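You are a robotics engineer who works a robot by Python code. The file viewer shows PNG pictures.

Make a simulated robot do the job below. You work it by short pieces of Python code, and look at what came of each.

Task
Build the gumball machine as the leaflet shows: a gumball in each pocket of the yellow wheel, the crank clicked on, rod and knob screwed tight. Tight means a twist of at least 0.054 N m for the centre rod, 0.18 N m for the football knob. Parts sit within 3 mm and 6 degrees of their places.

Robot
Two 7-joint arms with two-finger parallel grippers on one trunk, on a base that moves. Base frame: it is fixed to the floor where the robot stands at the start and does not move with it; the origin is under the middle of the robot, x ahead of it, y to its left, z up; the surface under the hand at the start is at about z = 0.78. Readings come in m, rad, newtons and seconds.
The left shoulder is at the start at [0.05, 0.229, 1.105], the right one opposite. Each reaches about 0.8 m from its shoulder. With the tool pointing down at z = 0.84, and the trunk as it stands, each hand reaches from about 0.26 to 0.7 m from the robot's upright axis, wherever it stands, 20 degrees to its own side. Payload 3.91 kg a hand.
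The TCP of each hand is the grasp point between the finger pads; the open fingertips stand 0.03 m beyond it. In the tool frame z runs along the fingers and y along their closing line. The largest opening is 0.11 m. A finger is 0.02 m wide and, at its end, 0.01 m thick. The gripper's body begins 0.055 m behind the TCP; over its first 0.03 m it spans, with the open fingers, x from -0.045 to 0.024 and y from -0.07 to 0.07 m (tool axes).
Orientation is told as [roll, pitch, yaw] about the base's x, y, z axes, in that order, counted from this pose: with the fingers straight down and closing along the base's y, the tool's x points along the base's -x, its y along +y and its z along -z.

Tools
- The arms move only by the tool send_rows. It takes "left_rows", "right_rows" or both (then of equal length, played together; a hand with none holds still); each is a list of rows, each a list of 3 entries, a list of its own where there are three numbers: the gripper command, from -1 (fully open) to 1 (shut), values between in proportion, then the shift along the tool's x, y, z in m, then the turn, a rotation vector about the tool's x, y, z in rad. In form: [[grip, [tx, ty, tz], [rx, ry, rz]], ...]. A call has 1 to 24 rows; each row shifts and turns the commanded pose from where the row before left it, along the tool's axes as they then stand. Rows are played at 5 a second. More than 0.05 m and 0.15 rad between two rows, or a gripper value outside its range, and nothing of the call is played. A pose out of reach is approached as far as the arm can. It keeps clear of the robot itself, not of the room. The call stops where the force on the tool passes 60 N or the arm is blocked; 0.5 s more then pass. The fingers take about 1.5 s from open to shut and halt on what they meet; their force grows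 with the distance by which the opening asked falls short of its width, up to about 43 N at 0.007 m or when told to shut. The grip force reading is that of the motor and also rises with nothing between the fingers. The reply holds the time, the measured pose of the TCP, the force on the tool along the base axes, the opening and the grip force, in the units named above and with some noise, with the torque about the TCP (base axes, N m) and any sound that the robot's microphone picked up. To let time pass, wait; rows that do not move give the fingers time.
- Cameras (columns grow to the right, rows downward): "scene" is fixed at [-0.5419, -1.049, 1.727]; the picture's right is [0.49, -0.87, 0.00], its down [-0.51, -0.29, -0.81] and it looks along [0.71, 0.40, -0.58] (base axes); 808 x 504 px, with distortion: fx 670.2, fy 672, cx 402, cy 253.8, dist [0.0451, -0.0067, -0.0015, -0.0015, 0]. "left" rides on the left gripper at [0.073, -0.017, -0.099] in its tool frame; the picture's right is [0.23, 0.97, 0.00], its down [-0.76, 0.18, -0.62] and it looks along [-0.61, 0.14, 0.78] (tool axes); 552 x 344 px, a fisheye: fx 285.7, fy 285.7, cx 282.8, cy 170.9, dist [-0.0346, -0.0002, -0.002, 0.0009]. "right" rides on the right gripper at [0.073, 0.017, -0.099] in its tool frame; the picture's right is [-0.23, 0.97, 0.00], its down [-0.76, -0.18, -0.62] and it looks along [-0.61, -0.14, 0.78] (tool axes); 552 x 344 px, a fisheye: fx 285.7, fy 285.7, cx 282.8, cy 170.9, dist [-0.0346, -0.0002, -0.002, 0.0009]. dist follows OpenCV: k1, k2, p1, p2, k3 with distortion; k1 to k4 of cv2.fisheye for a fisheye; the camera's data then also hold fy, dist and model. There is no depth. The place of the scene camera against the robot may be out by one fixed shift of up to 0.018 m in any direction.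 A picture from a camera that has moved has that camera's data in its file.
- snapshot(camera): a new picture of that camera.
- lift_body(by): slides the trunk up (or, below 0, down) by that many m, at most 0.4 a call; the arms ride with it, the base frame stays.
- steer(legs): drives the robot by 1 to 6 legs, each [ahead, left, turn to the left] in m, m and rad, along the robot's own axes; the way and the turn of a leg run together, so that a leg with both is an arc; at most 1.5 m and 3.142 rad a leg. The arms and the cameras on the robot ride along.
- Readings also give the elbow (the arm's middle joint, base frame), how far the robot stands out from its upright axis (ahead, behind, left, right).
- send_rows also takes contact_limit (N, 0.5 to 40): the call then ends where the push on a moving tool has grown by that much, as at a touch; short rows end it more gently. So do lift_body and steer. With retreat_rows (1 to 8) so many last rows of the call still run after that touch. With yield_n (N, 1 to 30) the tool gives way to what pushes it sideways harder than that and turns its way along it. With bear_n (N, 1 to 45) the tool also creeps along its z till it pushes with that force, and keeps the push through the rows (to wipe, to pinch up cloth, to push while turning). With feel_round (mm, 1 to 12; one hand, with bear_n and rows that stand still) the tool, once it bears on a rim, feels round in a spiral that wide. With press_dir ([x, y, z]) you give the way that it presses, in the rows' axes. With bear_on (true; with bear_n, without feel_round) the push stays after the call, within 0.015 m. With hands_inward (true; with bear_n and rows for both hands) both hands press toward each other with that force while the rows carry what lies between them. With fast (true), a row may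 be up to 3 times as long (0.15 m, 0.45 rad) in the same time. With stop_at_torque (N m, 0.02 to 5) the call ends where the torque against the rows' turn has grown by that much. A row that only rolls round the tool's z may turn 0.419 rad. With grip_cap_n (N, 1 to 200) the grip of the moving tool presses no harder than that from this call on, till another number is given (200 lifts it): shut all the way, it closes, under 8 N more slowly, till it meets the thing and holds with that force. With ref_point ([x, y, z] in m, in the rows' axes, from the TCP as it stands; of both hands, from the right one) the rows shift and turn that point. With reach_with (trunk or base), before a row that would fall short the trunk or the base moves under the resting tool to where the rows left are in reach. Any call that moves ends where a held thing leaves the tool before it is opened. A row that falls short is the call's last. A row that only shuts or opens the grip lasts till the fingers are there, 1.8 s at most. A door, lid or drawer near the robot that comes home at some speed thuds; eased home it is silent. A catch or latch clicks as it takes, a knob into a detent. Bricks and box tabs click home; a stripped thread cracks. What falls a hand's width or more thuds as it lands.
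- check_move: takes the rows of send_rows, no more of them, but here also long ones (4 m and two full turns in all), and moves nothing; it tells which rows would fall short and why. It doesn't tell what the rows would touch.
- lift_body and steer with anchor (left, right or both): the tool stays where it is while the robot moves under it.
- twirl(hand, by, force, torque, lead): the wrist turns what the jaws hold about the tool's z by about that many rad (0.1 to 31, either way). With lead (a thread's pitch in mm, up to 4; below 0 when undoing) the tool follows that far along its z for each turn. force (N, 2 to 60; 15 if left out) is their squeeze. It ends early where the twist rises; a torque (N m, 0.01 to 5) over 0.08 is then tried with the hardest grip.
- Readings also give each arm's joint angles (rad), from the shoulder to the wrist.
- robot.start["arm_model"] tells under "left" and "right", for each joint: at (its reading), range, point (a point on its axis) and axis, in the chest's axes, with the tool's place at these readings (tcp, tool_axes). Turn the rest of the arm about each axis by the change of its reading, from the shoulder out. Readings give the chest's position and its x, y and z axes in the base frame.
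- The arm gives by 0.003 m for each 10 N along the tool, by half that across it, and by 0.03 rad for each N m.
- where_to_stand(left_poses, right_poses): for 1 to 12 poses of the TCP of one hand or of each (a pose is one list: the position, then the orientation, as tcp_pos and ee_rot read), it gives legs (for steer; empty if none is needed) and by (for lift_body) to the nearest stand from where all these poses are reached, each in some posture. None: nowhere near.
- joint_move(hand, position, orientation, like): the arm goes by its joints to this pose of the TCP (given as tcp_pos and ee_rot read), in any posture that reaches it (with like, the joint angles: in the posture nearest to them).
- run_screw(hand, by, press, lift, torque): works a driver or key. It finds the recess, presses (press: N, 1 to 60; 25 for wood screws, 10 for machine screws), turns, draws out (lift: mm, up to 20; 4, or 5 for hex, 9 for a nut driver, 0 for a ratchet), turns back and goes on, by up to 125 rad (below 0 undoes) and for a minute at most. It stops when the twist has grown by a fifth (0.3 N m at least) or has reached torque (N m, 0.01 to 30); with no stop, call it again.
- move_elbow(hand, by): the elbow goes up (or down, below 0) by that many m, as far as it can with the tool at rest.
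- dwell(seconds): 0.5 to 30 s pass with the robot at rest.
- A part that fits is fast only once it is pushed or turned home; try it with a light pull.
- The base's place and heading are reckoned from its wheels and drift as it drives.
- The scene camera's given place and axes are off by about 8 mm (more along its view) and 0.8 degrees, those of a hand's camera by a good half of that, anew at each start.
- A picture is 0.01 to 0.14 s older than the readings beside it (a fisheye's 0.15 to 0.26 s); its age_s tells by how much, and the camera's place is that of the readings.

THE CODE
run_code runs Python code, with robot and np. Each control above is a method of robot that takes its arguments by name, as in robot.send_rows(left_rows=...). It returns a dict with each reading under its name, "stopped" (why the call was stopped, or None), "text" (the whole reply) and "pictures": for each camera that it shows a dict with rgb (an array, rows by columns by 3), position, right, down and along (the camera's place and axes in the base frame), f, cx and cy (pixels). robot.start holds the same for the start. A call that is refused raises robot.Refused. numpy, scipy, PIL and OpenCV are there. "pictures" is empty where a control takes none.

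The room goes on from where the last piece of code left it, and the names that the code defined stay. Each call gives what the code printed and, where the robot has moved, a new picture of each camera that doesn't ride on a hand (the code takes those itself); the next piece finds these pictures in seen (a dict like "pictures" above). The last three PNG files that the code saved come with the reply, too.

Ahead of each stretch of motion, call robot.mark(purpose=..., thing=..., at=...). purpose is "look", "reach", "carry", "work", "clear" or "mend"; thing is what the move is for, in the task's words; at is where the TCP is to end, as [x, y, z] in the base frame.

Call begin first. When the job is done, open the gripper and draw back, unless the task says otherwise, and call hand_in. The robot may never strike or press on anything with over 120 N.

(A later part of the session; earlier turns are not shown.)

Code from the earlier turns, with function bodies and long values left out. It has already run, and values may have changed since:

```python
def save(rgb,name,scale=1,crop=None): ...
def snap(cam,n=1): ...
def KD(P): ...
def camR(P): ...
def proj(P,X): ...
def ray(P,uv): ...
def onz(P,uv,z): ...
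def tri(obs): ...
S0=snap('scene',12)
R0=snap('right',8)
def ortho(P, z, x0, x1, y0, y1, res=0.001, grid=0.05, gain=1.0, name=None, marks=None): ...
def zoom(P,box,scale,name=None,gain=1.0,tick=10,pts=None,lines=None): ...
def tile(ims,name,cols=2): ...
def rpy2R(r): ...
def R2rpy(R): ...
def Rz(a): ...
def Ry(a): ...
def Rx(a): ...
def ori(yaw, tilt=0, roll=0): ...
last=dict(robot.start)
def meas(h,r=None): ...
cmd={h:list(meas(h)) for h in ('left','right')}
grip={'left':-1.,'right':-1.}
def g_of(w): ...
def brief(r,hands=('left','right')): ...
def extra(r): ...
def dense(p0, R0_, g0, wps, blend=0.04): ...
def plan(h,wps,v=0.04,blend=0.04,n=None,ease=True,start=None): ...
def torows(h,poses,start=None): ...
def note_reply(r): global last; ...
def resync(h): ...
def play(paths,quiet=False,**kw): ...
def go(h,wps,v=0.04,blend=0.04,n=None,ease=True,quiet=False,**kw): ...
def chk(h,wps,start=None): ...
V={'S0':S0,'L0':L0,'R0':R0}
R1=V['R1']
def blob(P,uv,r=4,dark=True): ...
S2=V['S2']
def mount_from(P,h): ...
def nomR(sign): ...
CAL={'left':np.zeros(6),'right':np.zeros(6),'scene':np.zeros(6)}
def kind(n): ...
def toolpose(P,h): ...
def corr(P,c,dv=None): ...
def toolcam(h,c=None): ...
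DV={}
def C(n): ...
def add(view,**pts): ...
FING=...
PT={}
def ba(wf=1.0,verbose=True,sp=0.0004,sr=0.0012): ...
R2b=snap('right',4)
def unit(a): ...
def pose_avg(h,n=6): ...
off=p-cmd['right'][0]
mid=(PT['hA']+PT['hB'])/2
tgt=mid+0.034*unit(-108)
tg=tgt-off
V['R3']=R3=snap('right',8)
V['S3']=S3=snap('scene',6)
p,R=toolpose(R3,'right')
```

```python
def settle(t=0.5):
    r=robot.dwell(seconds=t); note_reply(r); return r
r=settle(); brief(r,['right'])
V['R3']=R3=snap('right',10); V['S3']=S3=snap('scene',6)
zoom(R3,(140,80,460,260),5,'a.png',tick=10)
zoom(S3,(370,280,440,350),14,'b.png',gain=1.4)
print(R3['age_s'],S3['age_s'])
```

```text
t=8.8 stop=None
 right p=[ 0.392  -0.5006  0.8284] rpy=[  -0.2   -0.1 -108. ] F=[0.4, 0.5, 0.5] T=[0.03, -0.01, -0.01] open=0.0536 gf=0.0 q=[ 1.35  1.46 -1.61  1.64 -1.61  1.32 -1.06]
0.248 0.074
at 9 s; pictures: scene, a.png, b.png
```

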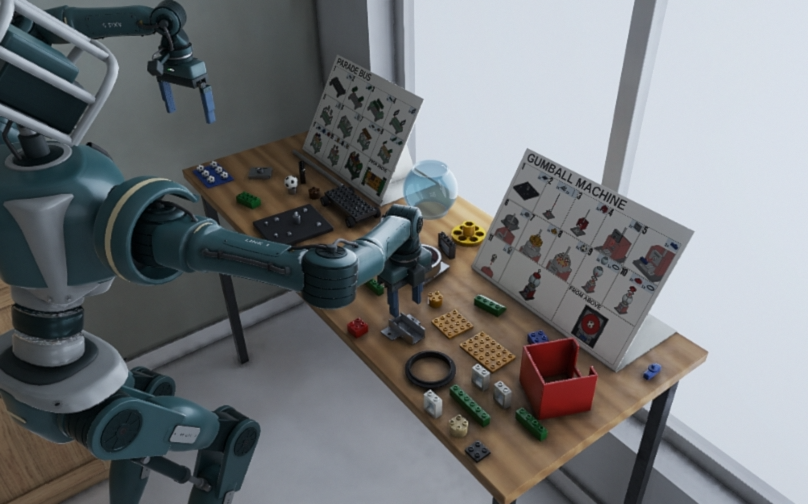

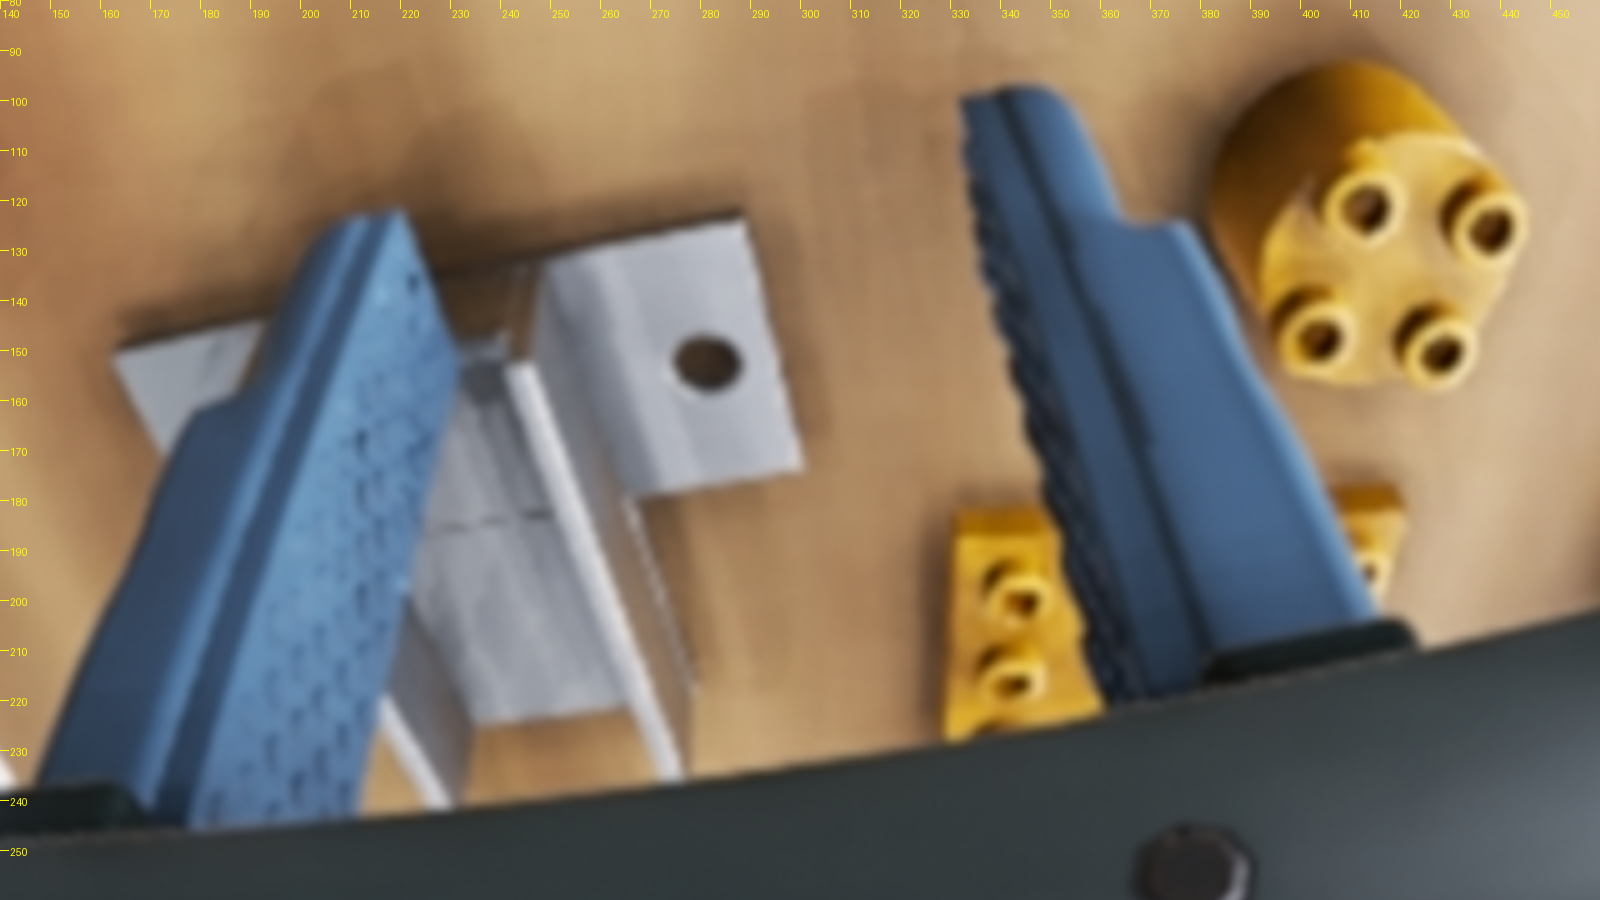

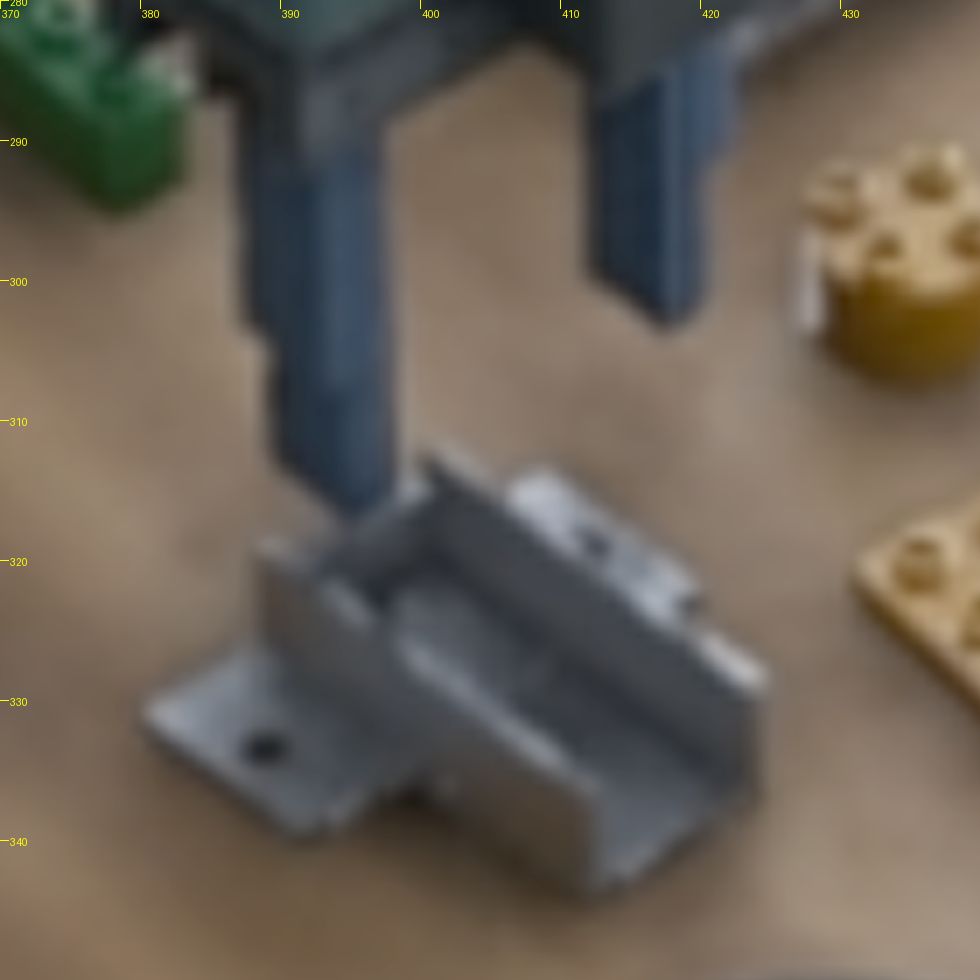

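```python
add('R3',ra=(87,117),rb=(70.7,124),rc=(99.3,140.7),rd=(82.2,146.3),hopNR=(427.8,27),y1=(413.2,121.4),y2=(438,125.6),y3=(428.2,150.8),o1=(331.4,187))
add('R2',y1=(383.4,95.6),y2=(403.6,99.4),y3=(397.4,119))
FING=FING[3:]+[('right',(0.01,-0.0268,0.03),(220.4,121.6)),('right',(-0.01,-0.0268,0.03),(231.8,153)),('right',(0.01,0.0268,0.03),(331.6,99.6))]
ba(wf=0.01)
for h,pt,uv in FING:
    P=toolcam(h); d=ray(P,uv)[0]
    t=(pt[0]-P['position'][0])/d[0]; t2=(pt[1]-P['position'][1])/d[1]
    print(h,pt,'at x:',P['position']+d*t,'at y:',P['position']+d*t2)
p,R=toolpose(R3,'right')
for pt,uv in (((-0.01,0.0268),(417.6,303.7)),((0.01,0.0268),(412,299.7))):
    P=C('S2'); d=ray(P,uv)[0]; o=R.T@(P['position']-p); d=R.T@d
    t=((pt[0]-o[0])*d[0]+(pt[1]-o[1])*d[1])/(d[0]**2+d[1]**2); print('scene finger',o+d*t)
z=PT['hB'][2]
for k,uv in dict(hB=(281.4,152.6),eBf=(288.8,124),eBr=(300.8,173.8),eAf=(162.2,151)).items(): print(k,onz(C('R3'),uv,z)[0],PT[k])
for k,uv in dict(hA=(388.8,333.4),hB=(412.4,318.8)).items(): print(k,onz(C('S2'),uv,z)[0],PT[k])
```

```text
rms 1.9101725623176302
R0 cFR [0.1 1.5]
Fright (0.01, -0.055, 0.03) [ 5.  -7.9]
Fright (-0.01, -0.055, 0.03) [ 4.6 -6.4]
Fright (0.01, 0.055, 0.03) [-7.3 -5. ]
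Fright (-0.01, 0.055, 0.03) [-5.4 -4.9]
Fleft (0.01, -0.055, 0.03) [ 9.6 -4.1]
Fleft (-0.01, -0.055, 0.03) [ 8.  -3.8]
Fleft (0.01, 0.055, 0.03) [-9.2 -7.5]
Fleft (-0.01, 0.055, 0.03) [-5.3 -6.8]
Fright (0.01, -0.0268, 0.03) [ 3.1 -6.7]
Fright (-0.01, -0.0268, 0.03) [ 3.5 -6.9]
Fright (0.01, 0.0268, 0.03) [-4.5 -6.2]
left [-0.4  2.5  2.7] [-0.09 -0.14 -0.32]
right [2.1 3.7 2.6] [-0.1   0.18 -0.44]
scene [ -1.8   0.7 -10.2] [ 0.09 -0.91  0.56]
L0 [ 0.1  0.  -0. ] [-0.01 -0.01  0.01]
R0 [-0.1 -0.2 -0. ] [-0.02  0.01 -0.04]
R1 [0.3 0.3 0.3] [-0.   -0.05  0.07]
R2 [-0.  -0.1 -0.3] [ 0.01 -0.02 -0.04]
R3 [-0.3 -0.1  0.1] [0.01 0.04 0.03]
right (0.01, -0.055, 0.03) at x: [ 0.01   -0.0553  0.0219] at y: [ 0.0102 -0.055   0.0215]
right (-0.01, -0.055, 0.03) at x: [-0.01   -0.0563  0.0242] at y: [-0.0086 -0.055   0.022 ]
right (0.01, 0.055, 0.03) at x: [0.01   0.0566 0.0229] at y: [0.0123 0.055  0.018 ]
right (-0.01, 0.055, 0.03) at x: [-0.01    0.0563  0.0243] at y: [-0.0074  0.055   0.0202]
left (0.01, -0.055, 0.03) at x: [ 0.01   -0.058   0.0237] at y: [ 0.0142 -0.055   0.015 ]
left (-0.01, -0.055, 0.03) at x: [-0.01   -0.0579  0.025 ] at y: [-0.0044 -0.055   0.0164]
left (0.01, 0.055, 0.03) at x: [0.01   0.0589 0.024 ] at y: [0.013  0.055  0.0177]
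left (-0.01, 0.055, 0.03) at x: [-0.01    0.0568  0.0241] at y: [-0.008  0.055  0.021]
right (0.01, -0.0268, 0.03) at x: [ 0.01   -0.0271  0.0229] at y: [ 0.0104 -0.0268  0.0221]
right (-0.01, -0.0268, 0.03) at x: [-0.01   -0.0279  0.0238] at y: [-0.0082 -0.0268  0.0209]
right (0.01, 0.0268, 0.03) at x: [0.01   0.0279 0.0221] at y: [0.0163 0.0268 0.009 ]
scene finger [-0.0095  0.0262  0.0195]
scene finger [0.0095 0.0274 0.0206]
hB [ 0.3806 -0.52    0.7936] [ 0.4332 -0.4766  0.7936]
eBf [ 0.3937 -0.5059  0.7936] [ 0.4466 -0.4624  0.7932]
eBr [ 0.3827 -0.5394  0.7936] [ 0.4354 -0.4961  0.7933]
eAf [ 0.3188 -0.481   0.7936] [ 0.3705 -0.4378  0.7916]
hA [ 0.3183 -0.501   0.7936] [ 0.3727 -0.4571  0.7932]
hB [ 0.3813 -0.5215  0.7936] [ 0.4332 -0.4766  0.7936]
at 9 s; pictures: none, as the robot has not moved
```

```python
tgt=np.array([0.3395,-0.5424,0.821])
robot.mark(purpose='mend',thing='grey chute',at=list(tgt))
cmd['right'][1]=ori(-108)
p0=cmd['right'][0]
r=go('right',[(np.r_[p0[:2],0.862],None),(np.r_[tgt[:2],0.862],ori(-108.3)),(np.r_[tgt[:2],0.846],None)],v=0.025,blend=0.015)
r=go('right',[(tgt,None)],v=0.015,contact_limit=6)
settle()
V['R4']=R4=snap('right',8)
zoom(R4,(120,0,440,220),5,'a.png',tick=10)
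p,R=toolpose(R4,'right'); print(p,np.degrees(R2rpy(R)))
```

```text
> right joints allow a turn about the tool's z of: [4.189, -1.745]
t=10.3 stop=None
 right p=[ 0.3386 -0.5409  0.8439] rpy=[  -0.2   -0.1 -108. ] F=[0.0, 0.5, -1.0] T=[-0.02, 0.02, 0.02] open=0.0536 gf=0.0 q=[ 1.34  1.65 -1.58  1.7  -1.59  1.33 -1.19]
  err right [-0.9  1.5 -2.1] [-0.    0.18  0.3 ]
  > right joints allow a turn about the tool's z of: [4.189, -1.745]
t=11.7 stop=None
 right p=[ 0.3377 -0.541   0.8204] rpy=[  -0.1   -0.2 -108. ] F=[0.3, -0.4, 0.1] T=[0.0, -0.01, -0.02] open=0.0536 gf=0.0 q=[ 1.3   1.63 -1.61  1.69 -1.6   1.26 -1.19]
  err right [-1.8  1.4 -0.6] [-0.15  0.11  0.3 ]
[ 0.3395 -0.5404  0.8201] [  -0.0277   -0.0557 -107.995 ]
at 12 s; pictures: scene, a.png
```

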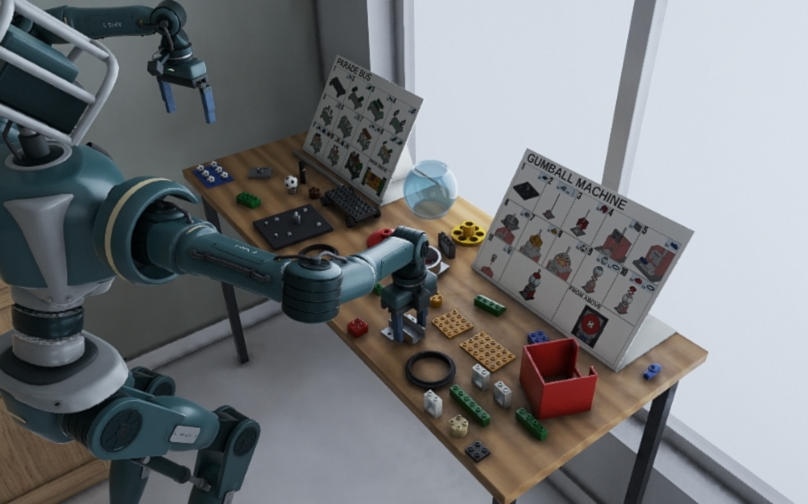

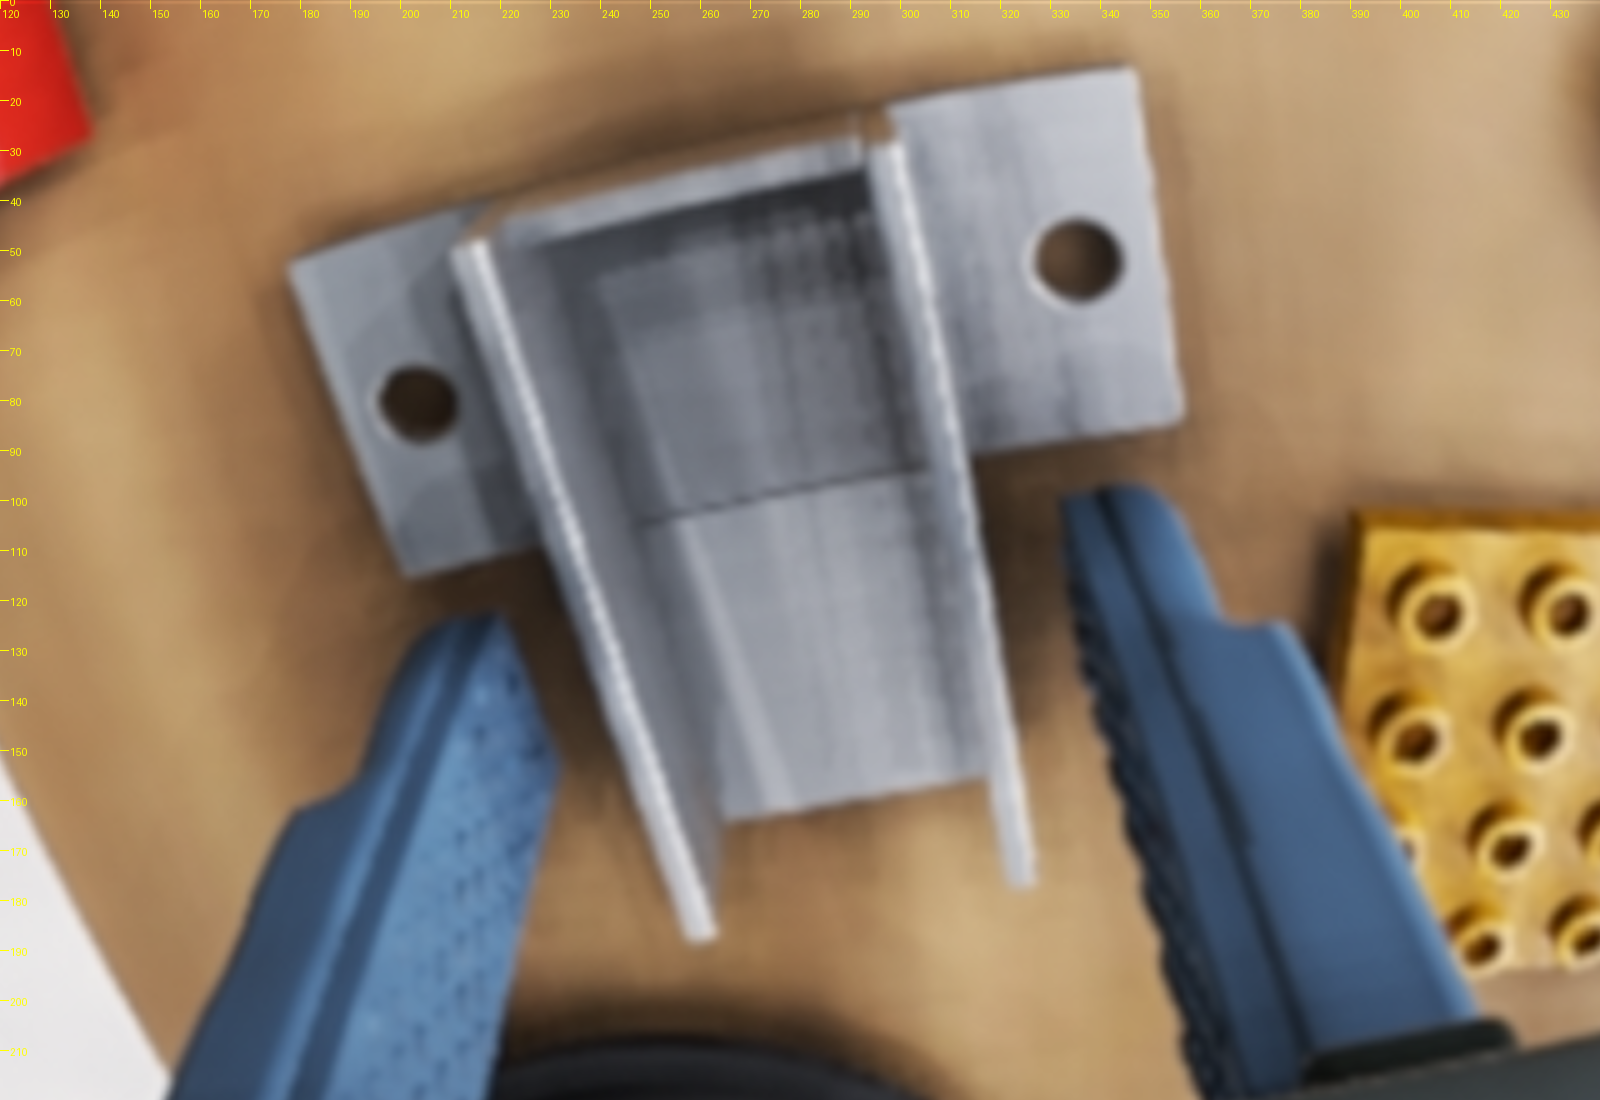

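```python
def setgrip(h,g,**kw):
    return play({h:[(cmd[h][0],cmd[h][1],g)]},**kw)
r=setgrip('right',1.0,grip_cap_n=25)
HB=-28.25
pm=(PT['pinL']+PT['pinR'])/2
tgt=pm+0.032*unit(HB); tgt[2]=0.832
robot.mark(purpose='carry',thing='grey chute',at=list(tgt))
p0=cmd['right'][0]
w=tgt-0.085*unit(HB+90); w[2]=0.885
r=go('right',[(np.r_[p0[:2],0.905],None),(w+[0,0,0.02],ori(HB)),(w,None)],v=0.045)
settle()
V['R5']=R5=snap('right',10); V['S5']=snap('scene',4); V['L5']=snap('left',4)
zoom(R5,(150,0,470,220),5,'a.png',tick=10)
p,R=toolpose(R5,'right'); print(p,np.degrees(R2rpy(R)))
```

```text
> right joints allow a turn about the tool's z of: [4.189, -1.745]
t=13.6 stop=None
 right p=[ 0.3376 -0.541   0.8207] rpy=[  -0.1   -0.1 -108. ] F=[0.8, 0.2, -0.1] T=[0.0, -0.03, -0.02] open=0.0350 gf=25.6 q=[ 1.3   1.63 -1.61  1.69 -1.59  1.26 -1.19]
  err right [-1.9  1.4 -0.3] [-0.04  0.07  0.3 ]
  > right joints allow a turn about the tool's z of: [4.538, -1.396]
t=16.8 stop=None
 right p=[ 0.4785 -0.1437  0.8833] rpy=[  0.3   0.2 -28.4] F=[-0.3, 0.2, -1.5] T=[-0.01, -0.01, 0.0] open=0.0350 gf=25.1 q=[ 1.47  0.63 -1.52  1.68 -1.65  1.56 -1.6 ]
  err right [-1.2  0.5 -1.7] [ 0.38 -0.01 -0.11]
[ 0.4774 -0.1433  0.8846] [  0.2492   0.1732 -28.345 ]
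at 17 s; pictures: scene, a.png
```

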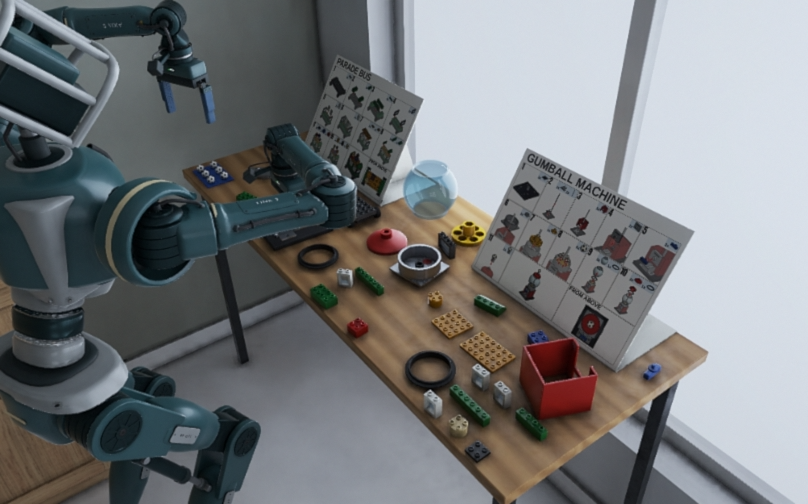

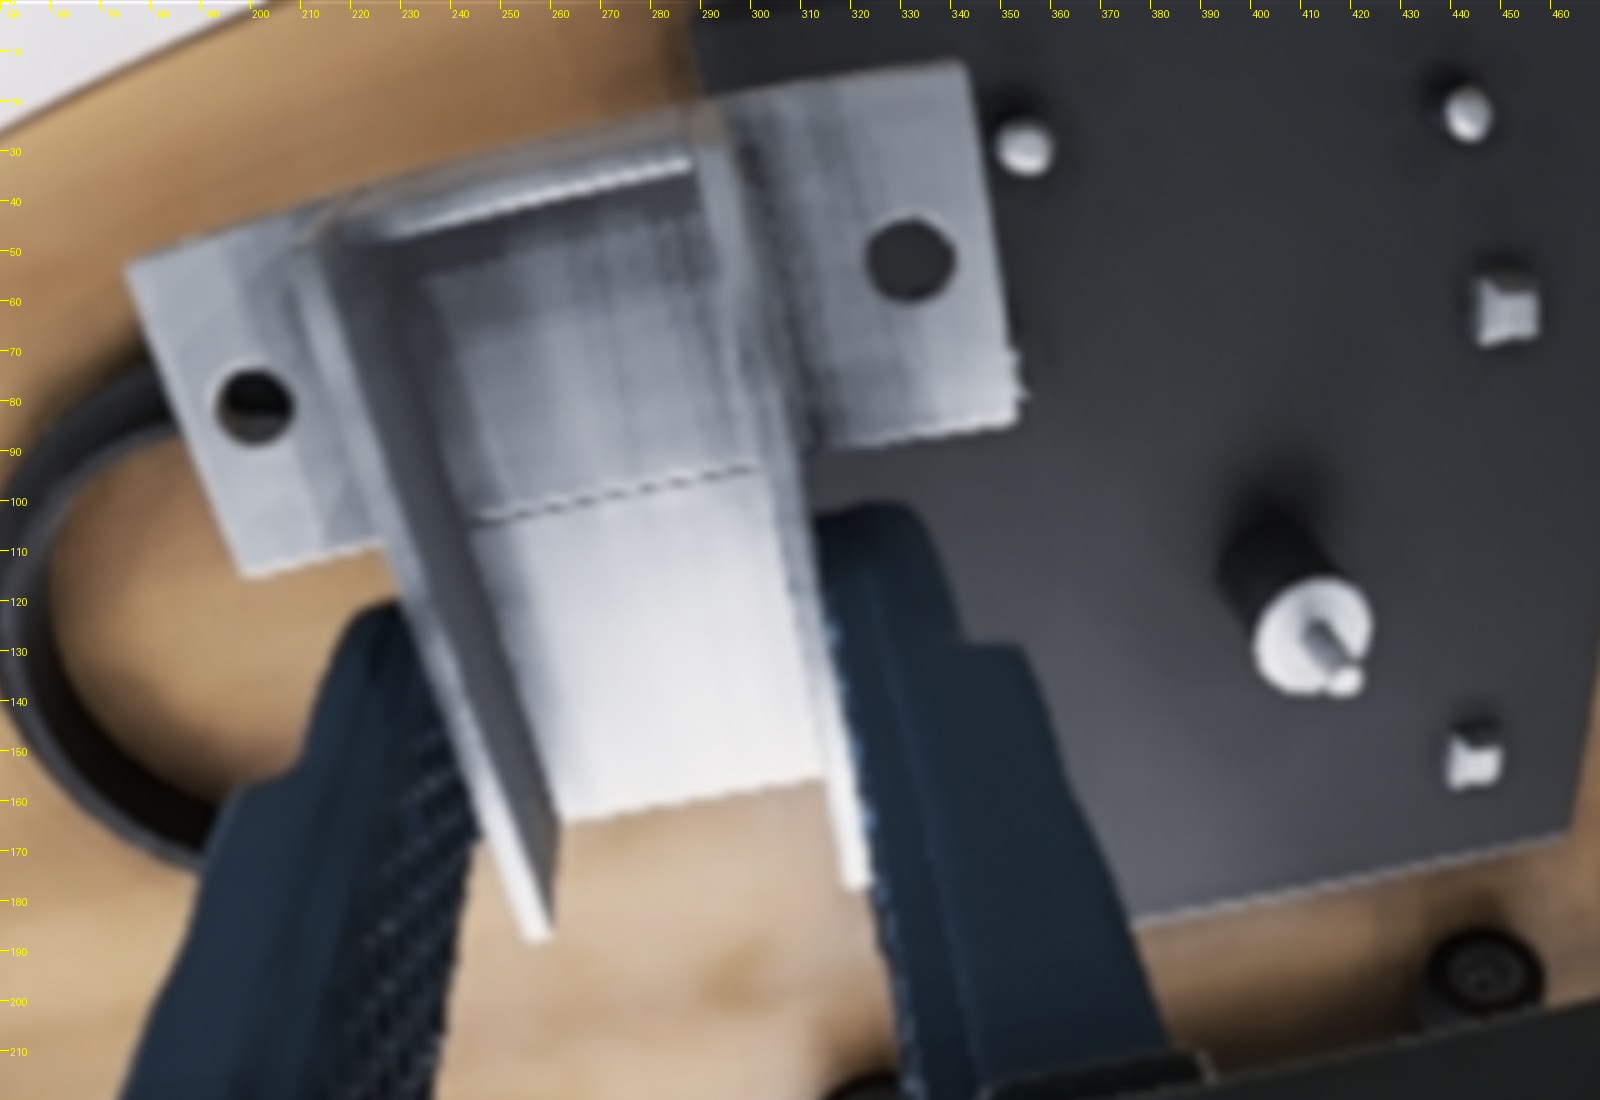

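```python
add('R5',pinR=(355,29.6),pinL=(443.6,22.8),pFL=(451.4,62.6),pBL=(445,152.6),stud=(419,136.2),boss=(412.6,127.2),cFL=(464.2,166.2))
add('S2',pBL=(304.8,209.2),stud=(295.9,211.8),boss=(295.9,215.8)); add('L0',boss=(155,78.8))
ps=np.array([robot.snapshot(camera='right')['pictures']['right']['position'] for i in range(5)]); print(ps)
ba(wf=0.01,sp=0.0007)
for k in ('pinR','pinL','pFR','pFL','pBR','pBL','stud','boss','cNL','cFL','cFR','hA','hB'): print(k,PT[k])
print('pin gap',np.linalg.norm(PT['pinL']-PT['pinR']),'hole gap',np.linalg.norm(PT['hA']-PT['hB']))
TC=toolcam('right')
for z in (0.024,0.026,0.028):
    a,b=onz(TC,[(201,81.4),(332.2,52)],z); print(z,a,b,np.linalg.norm(a-b))
def hd(v): return np.degrees(np.arctan2(v[1],v[0]))
print(hd(PT['pinL']-PT['pinR'])-90,hd(PT['pBL']-PT['pFL']),hd(PT['pBR']-PT['pFR']),hd(PT['pFL']-PT['pFR'])-90)
print(toolpose(corr(R5,np.zeros(6),DV['R5']),'right')[0],cmd['right'][0])
```

```text
[[ 0.4213 -0.0942  0.9839]
 [ 0.4213 -0.0942  0.9839]
 [ 0.4213 -0.0942  0.9839]
 [ 0.4213 -0.0942  0.9839]
 [ 0.4213 -0.0942  0.9839]]
rms 1.7812151329970969
R0 cFR [0.2 1.5]
Fright (0.01, -0.055, 0.03) [ 5.6 -7.7]
Fright (-0.01, -0.055, 0.03) [ 5.1 -6.2]
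Fright (0.01, 0.055, 0.03) [-6.5 -4.6]
Fright (-0.01, 0.055, 0.03) [-4.7 -4.5]
Fleft (0.01, -0.055, 0.03) [ 7.8 -3.1]
Fleft (-0.01, -0.055, 0.03) [ 6.2 -3. ]
Fleft (0.01, 0.055, 0.03) [-11.5  -6.7]
Fleft (-0.01, 0.055, 0.03) [-7.4 -6.1]
Fright (0.01, -0.0268, 0.03) [ 3.8 -6.5]
Fright (-0.01, -0.0268, 0.03) [ 4.1 -6.6]
Fright (0.01, 0.0268, 0.03) [-3.7 -5.8]
left [0.7 2.3 2.3] [-0.   -0.09 -0.37]
right [1.6 3.7 2.7] [-0.04  0.23 -0.49]
scene [-1.7  1.1 -9.9] [ 0.1  -0.94  0.44]
L0 [ 0.2  0.1 -0. ] [-0.01 -0.    0.01]
R0 [-0.3  0.  -0.1] [ 0.    0.01 -0.02]
R1 [0.5 0.6 0.6] [-0.01 -0.02  0.06]
R2 [-0.1 -0.1 -0.6] [ 0.01 -0.01 -0.04]
R3 [-0.4 -0.1 -0. ] [0.02 0.02 0.04]
R5 [ 0.2 -0.4  0.1] [-0.01 -0.01 -0.02]
pinR [ 0.4761 -0.0815  0.8102]
pinL [ 0.5061 -0.0253  0.81  ]
pFR [ 0.4991 -0.1036  0.8076]
pFL [ 0.5376 -0.0327  0.806 ]
pBR [ 0.5704 -0.1417  0.807 ]
pBL [ 0.6084 -0.0709  0.8068]
stud [ 0.5544 -0.0865  0.8329]
boss [ 0.553  -0.0866  0.8224]
cNL [0.5053 0.0177 0.7986]
cFL [ 0.644  -0.0578  0.8021]
cFR [ 0.5794 -0.1789  0.8006]
hA [ 0.3724 -0.4569  0.793 ]
hB [ 0.4328 -0.4762  0.7935]
pin gap 0.06374103522283855 hole gap 0.06345791044362309
0.024 [ 0.0328 -0.0299  0.024 ] [0.0327 0.0315 0.024 ] 0.06139286919796584
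0.026 [ 0.0322 -0.0307  0.026 ] [0.0322 0.0317 0.026 ] 0.062389272368870104
0.028 [ 0.0316 -0.0315  0.028 ] [0.0316 0.0319 0.028 ] 0.06338567553977438
-28.03054239740024 -28.32867413905147 -28.07242046226759 -28.473292309599557
[ 0.4776 -0.1438  0.8847] [ 0.4797 -0.1442  0.885 ]
at 17 s; pictures: none, as the robot has not moved
```

```python
HB=-28.15
pm=(PT['pinL']+PT['pinR'])/2
tgt=pm+0.0315*unit(HB)-0.0002*unit(HB+90); tgt[2]=0.848
p,R=toolpose(corr(R5,np.zeros(6),DV['R5']),'right'); off=p-cmd['right'][0]; off[2]=0
tg=tgt-off
r=go('right',[(np.r_[tg[:2],0.872],ori(HB)),(tg,None)],v=0.03,blend=0.02)
settle()
V['R6']=R6=snap('right',8)
p,R=toolpose(R6,'right'); print(p,np.degrees(R2rpy(R)),tgt)
zoom(R6,(150,0,400,220),6,'a.png',tick=10,gain=1.3,pts=proj(C('R6'),[PT[k] for k in ('pinR','pinL','pFL','pFR','pBL','pBR','stud','boss')]))
```

```text
> right joints allow a turn about the tool's z of: [4.712, -1.222]
t=18.8 stop=None
 right p=[ 0.5206 -0.0677  0.8456] rpy=[  0.1   0.2 -27.9] F=[-0.3, 0.5, -1.0] T=[-0.03, -0.01, -0.02] open=0.0350 gf=25.7 q=[ 1.42  0.33 -1.55  1.35 -1.7   1.51 -1.64]
  err right [-0.3  1.1 -2.4] [0.16 0.18 0.25]
[ 0.5195 -0.0665  0.8464] [  0.1794   0.2213 -27.9137] [ 0.5188 -0.0684  0.848 ]
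at 19 s; pictures: scene, a.png
```

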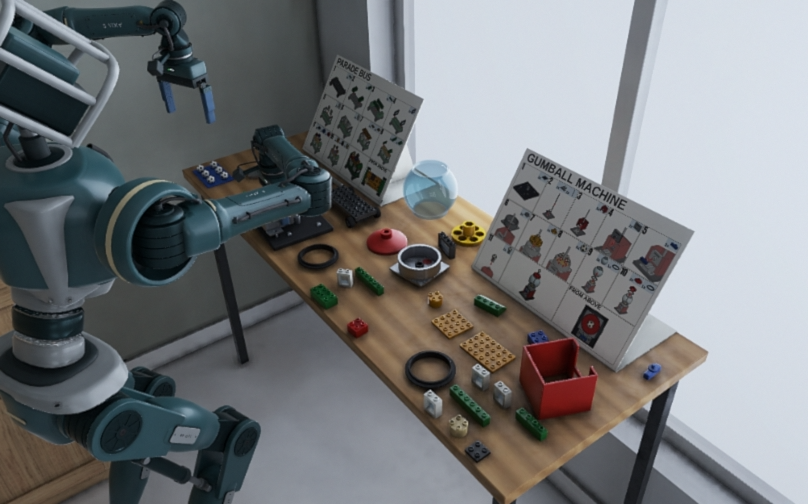

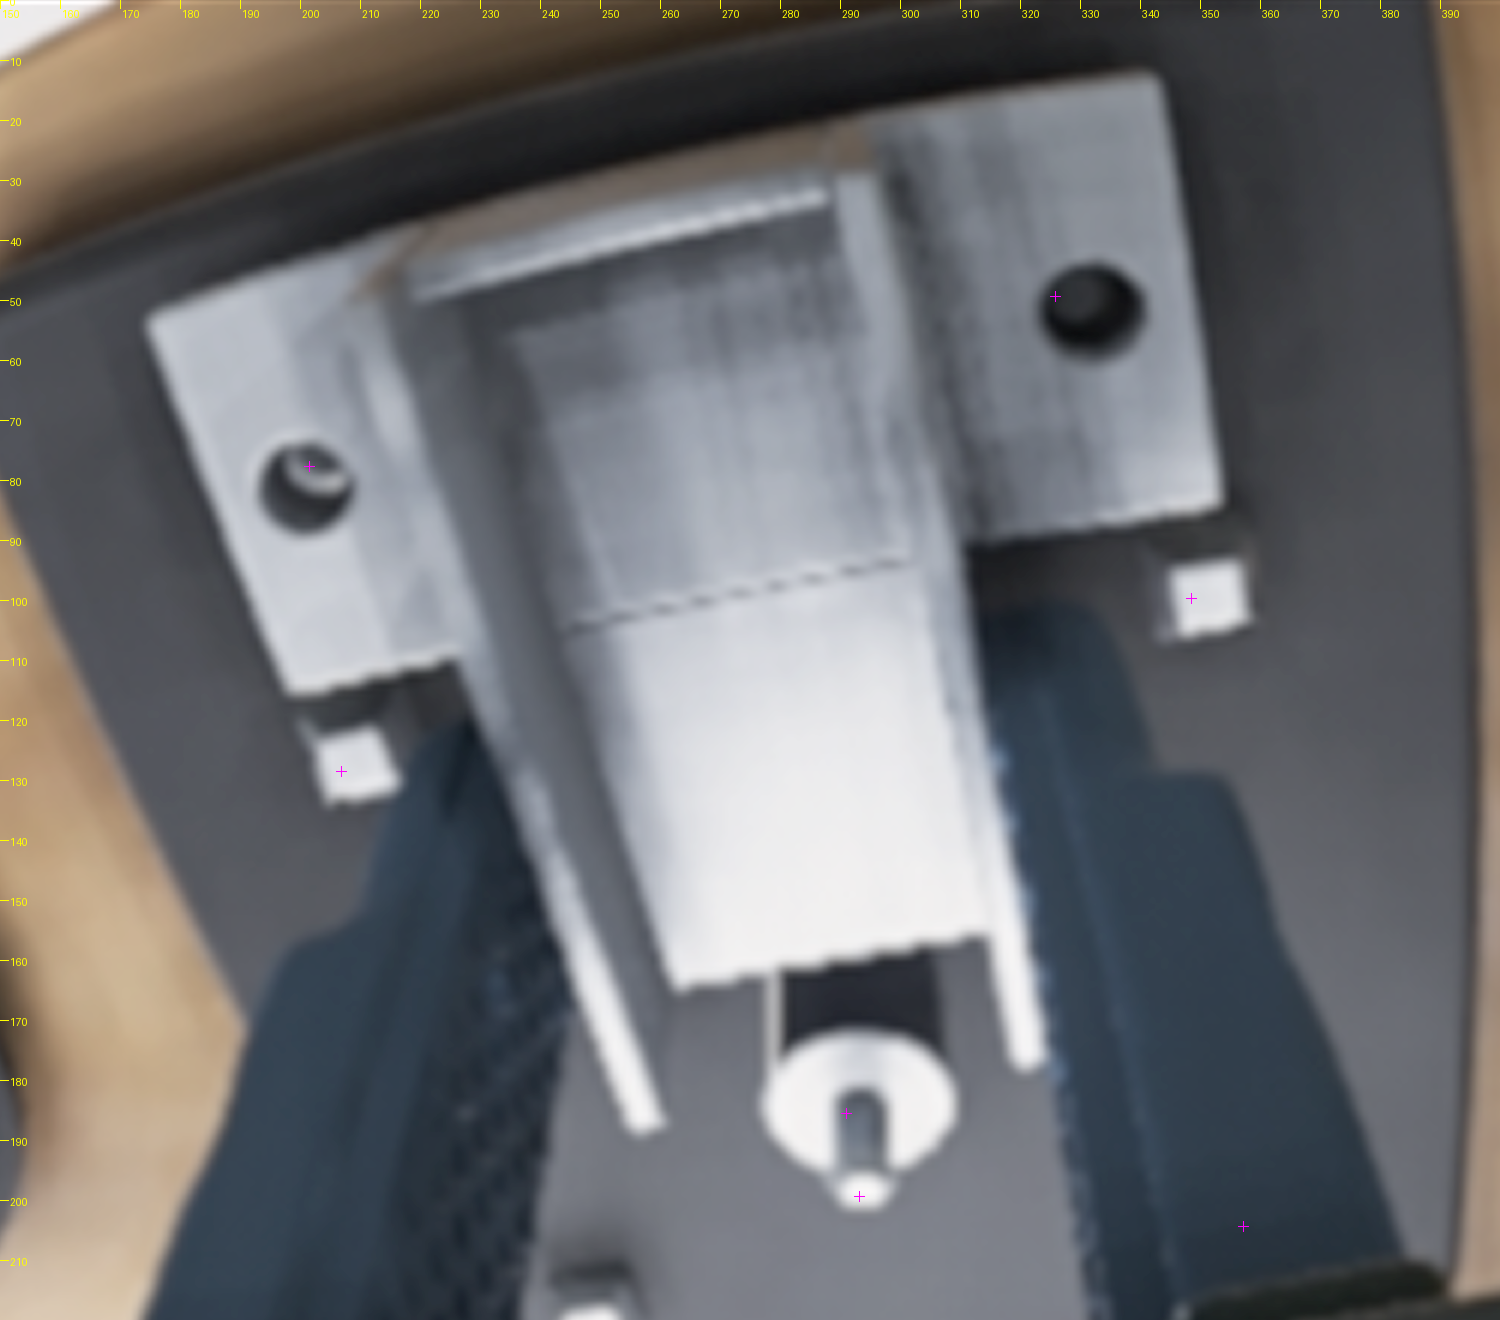

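```python
add('R6',pFR=(209.5,127.7),pFL=(351.5,99.3),boss=(293.2,184.2),stud=(294,198.5))
ba(wf=0.01,sp=0.0009,verbose=False)
print(DV['R6'],DV['R5'],CAL['right'])
def tp(n):
    return toolpose(corr(V[n],np.zeros(6),DV.get(n)),kind(n))
p,R=tp('R6'); print(p,np.degrees(R2rpy(R)))
for k in ('pinR','pinL','pFR','pFL','boss','stud'): print(k,PT[k],R.T@(PT[k]-p))
TC=toolcam('right'); a,b=onz(TC,[(201,81.4),(332.2,52)],0.0284); print(a,b,np.linalg.norm(a-b))
```

```text
[-0.0002 -0.0005  0.0003 -0.0002  0.      0.    ] [ 0.0004 -0.0002 -0.0001  0.0001 -0.0001 -0.0003] [ 0.0016  0.0035  0.0028 -0.001   0.0035 -0.008 ]
[ 0.5192 -0.067   0.8467] [  0.1673   0.2179 -27.9113]
pinR [ 0.4765 -0.0812  0.8091] [ 0.0309 -0.0326  0.0376]
pinL [ 0.5067 -0.0247  0.8087] [0.0307 0.0314 0.0381]
pFR [ 0.4997 -0.1033  0.8065] [ 0.0001 -0.0413  0.0401]
pFL [ 0.5388 -0.032   0.8043] [-0.001   0.04    0.0425]
boss [ 0.5537 -0.0863  0.8211] [-0.0396 -0.001   0.0254]
stud [ 0.5541 -0.0864  0.8327] [-0.0399 -0.0008  0.0138]
[ 0.0317 -0.0315  0.0284] [0.0316 0.0319 0.0284] 0.06345734349381235
at 19 s; pictures: none, as the robot has not moved
```

```python
Rc=cmd['right'][1]
d=Rc@np.array([-0.0008,-0.0008,0])
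p0=cmd['right'][0]
r=go('right',[(p0+d+[0,0,-0.002],ori(HB-0.15)),(p0+d+[0,0,-0.021],None)],v=0.003,blend=0.002,contact_limit=10)
r=settle(); brief(r,['right'])
V['R7']=R7=snap('right',8)
p,R=toolpose(R7,'right'); print(p,np.degrees(R2rpy(R)))
zoom(R7,(150,0,400,220),6,'a.png',tick=10,gain=1.3)
```

```text
> right joints allow a turn about the tool's z of: [4.712, -1.222]
  > stopped in row 9 (right hand): the force on the tool changed by as much as was asked; the commanded pose now lies on the row's line, as far along as the tool got
t=21.6 stop=stopped in row 9 (right hand): the force on the tool changed by as much as was asked; the commanded pose now lies on the row's line, as far along as the tool got
 right p=[ 0.5196 -0.068   0.835 ] rpy=[ -0.1   0.1 -27.9] F=[-0.2, 0.5, 1.0] T=[-0.05, -0.05, -0.01] open=0.0350 gf=25.1 q=[ 1.4   0.33 -1.56  1.34 -1.71  1.49 -1.64]
  err right [0. 0. 0.] [0. 0. 0.]
t=22.1 stop=None
 right p=[ 0.5196 -0.068   0.835 ] rpy=[ -0.1   0.2 -27.9] F=[-0.7, -0.6, 0.8] T=[0.0, -0.01, -0.02] open=0.0350 gf=24.9 q=[ 1.4   0.33 -1.56  1.34 -1.71  1.49 -1.64]
[ 0.5199 -0.0678  0.8351] [  0.0643   0.207  -27.9263]
at 22 s; pictures: scene, a.png
```

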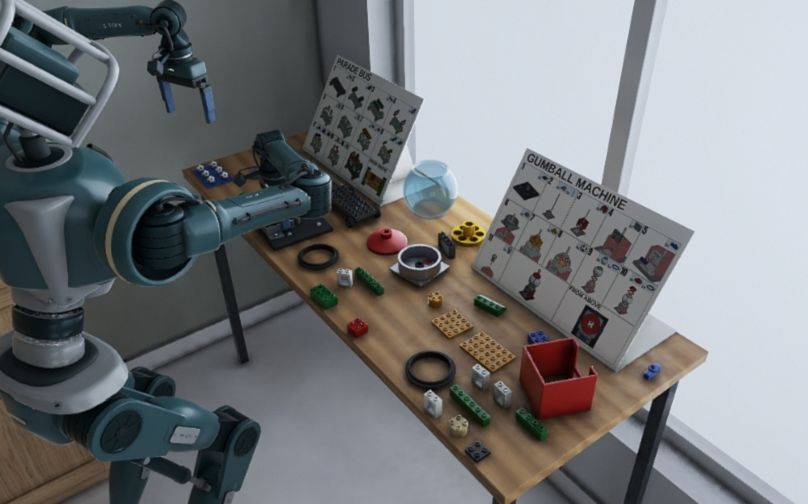

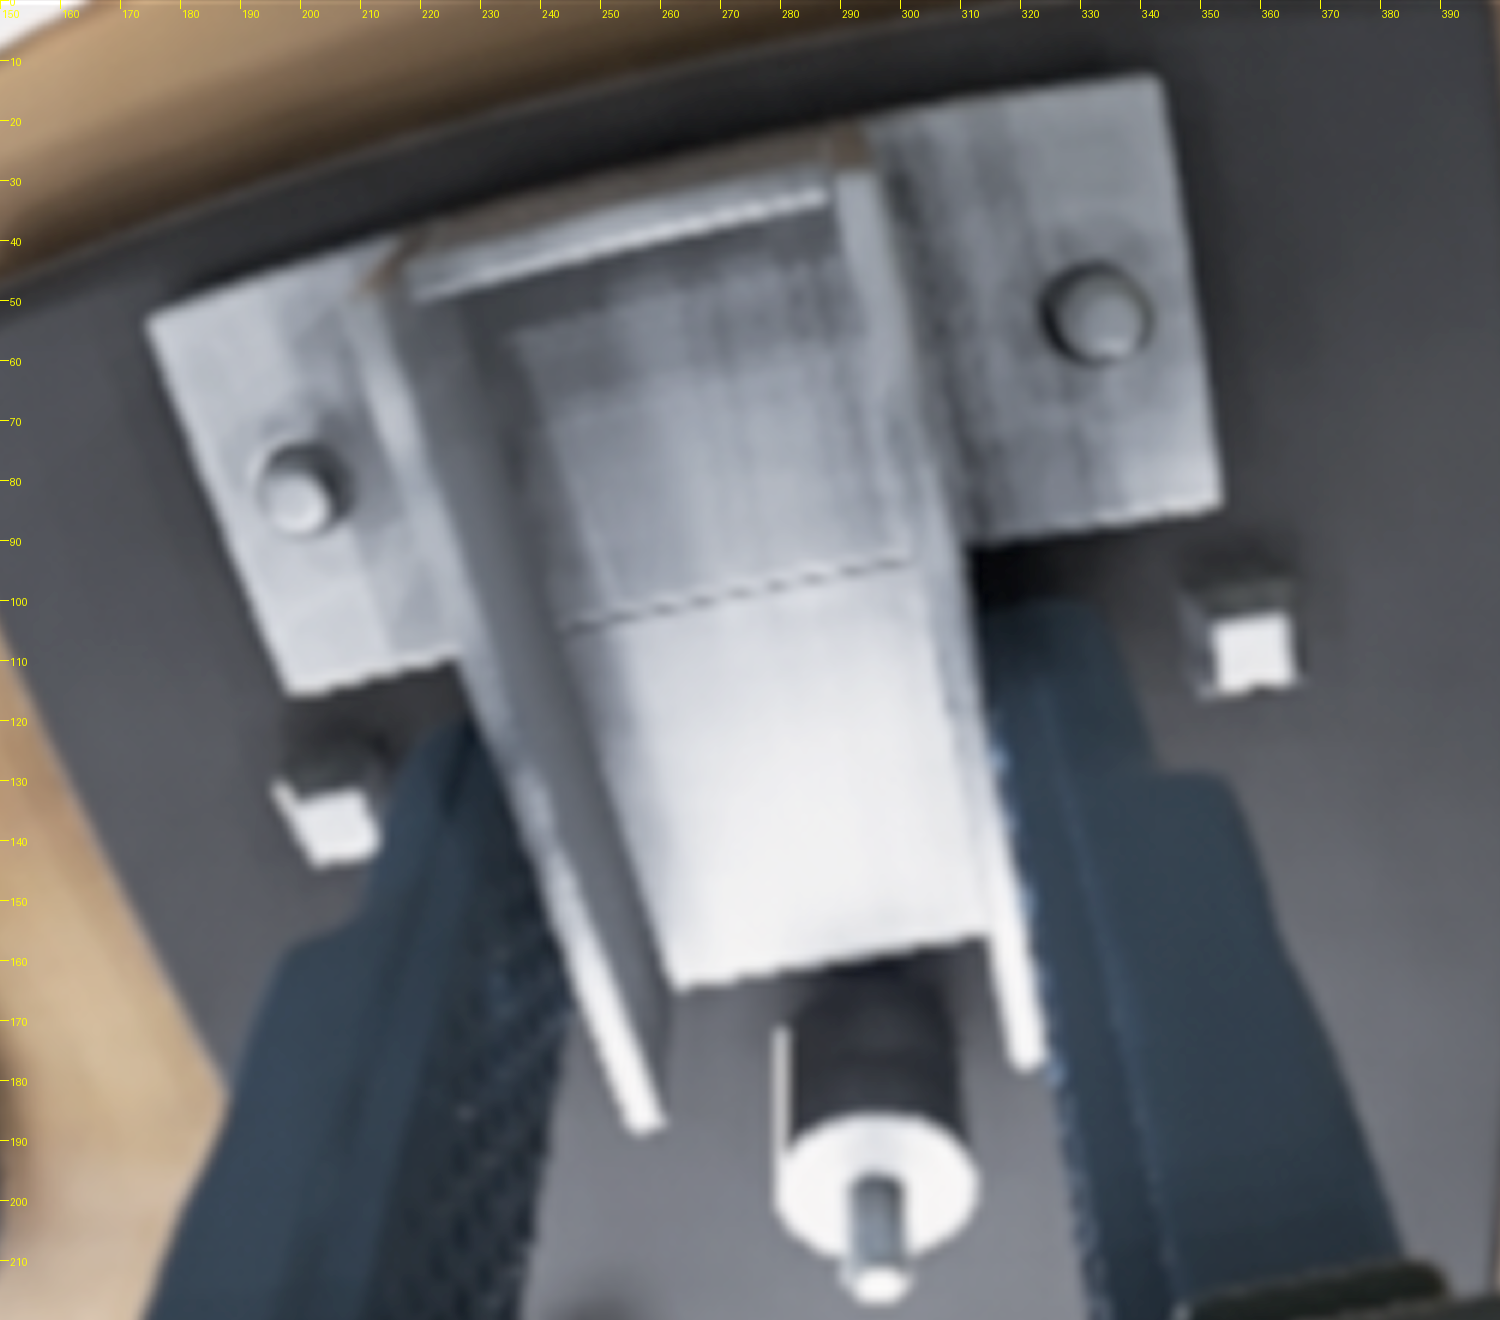

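```python
robot.mark(purpose='work',thing='grey chute',at=[0.5196,-0.068,0.831])
def still(h,n,**kw):
    r=robot.send_rows(**{h+'_rows':[[grip[h],[0,0,0],[0,0,0]]]*n},**kw); note_reply(r); extra(r); brief(r,[h]); return r
r=still('right',5,bear_n=18,grip_cap_n=45)
resync('right')
r=settle(); brief(r,['right'])
V['R8']=R8=snap('right',8)
p,R=toolpose(R8,'right'); print(p,np.degrees(R2rpy(R)))
zoom(R8,(150,0,400,240),6,'a.png',tick=10,gain=1.3)
```

```text
> right joints allow a turn about the tool's z of: [4.712, -1.222]
t=23.2 stop=None
 right p=[ 0.5196 -0.0679  0.8349] rpy=[  0.1   0.  -28. ] F=[-3.7, -0.9, 16.7] T=[-0.11, 0.08, -0.01] open=0.0352 gf=42.5 q=[ 1.4   0.33 -1.56  1.34 -1.71  1.49 -1.64]
t=23.7 stop=None
 right p=[ 0.5197 -0.0679  0.8349] rpy=[  0.1   0.  -28. ] F=[-3.8, -1.7, 16.2] T=[-0.15, 0.14, -0.04] open=0.0352 gf=41.6 q=[ 1.4   0.33 -1.56  1.34 -1.71  1.49 -1.64]
[ 0.52   -0.0678  0.835 ] [  0.0318   0.0865 -27.9033]
at 24 s; pictures: scene, a.png
```

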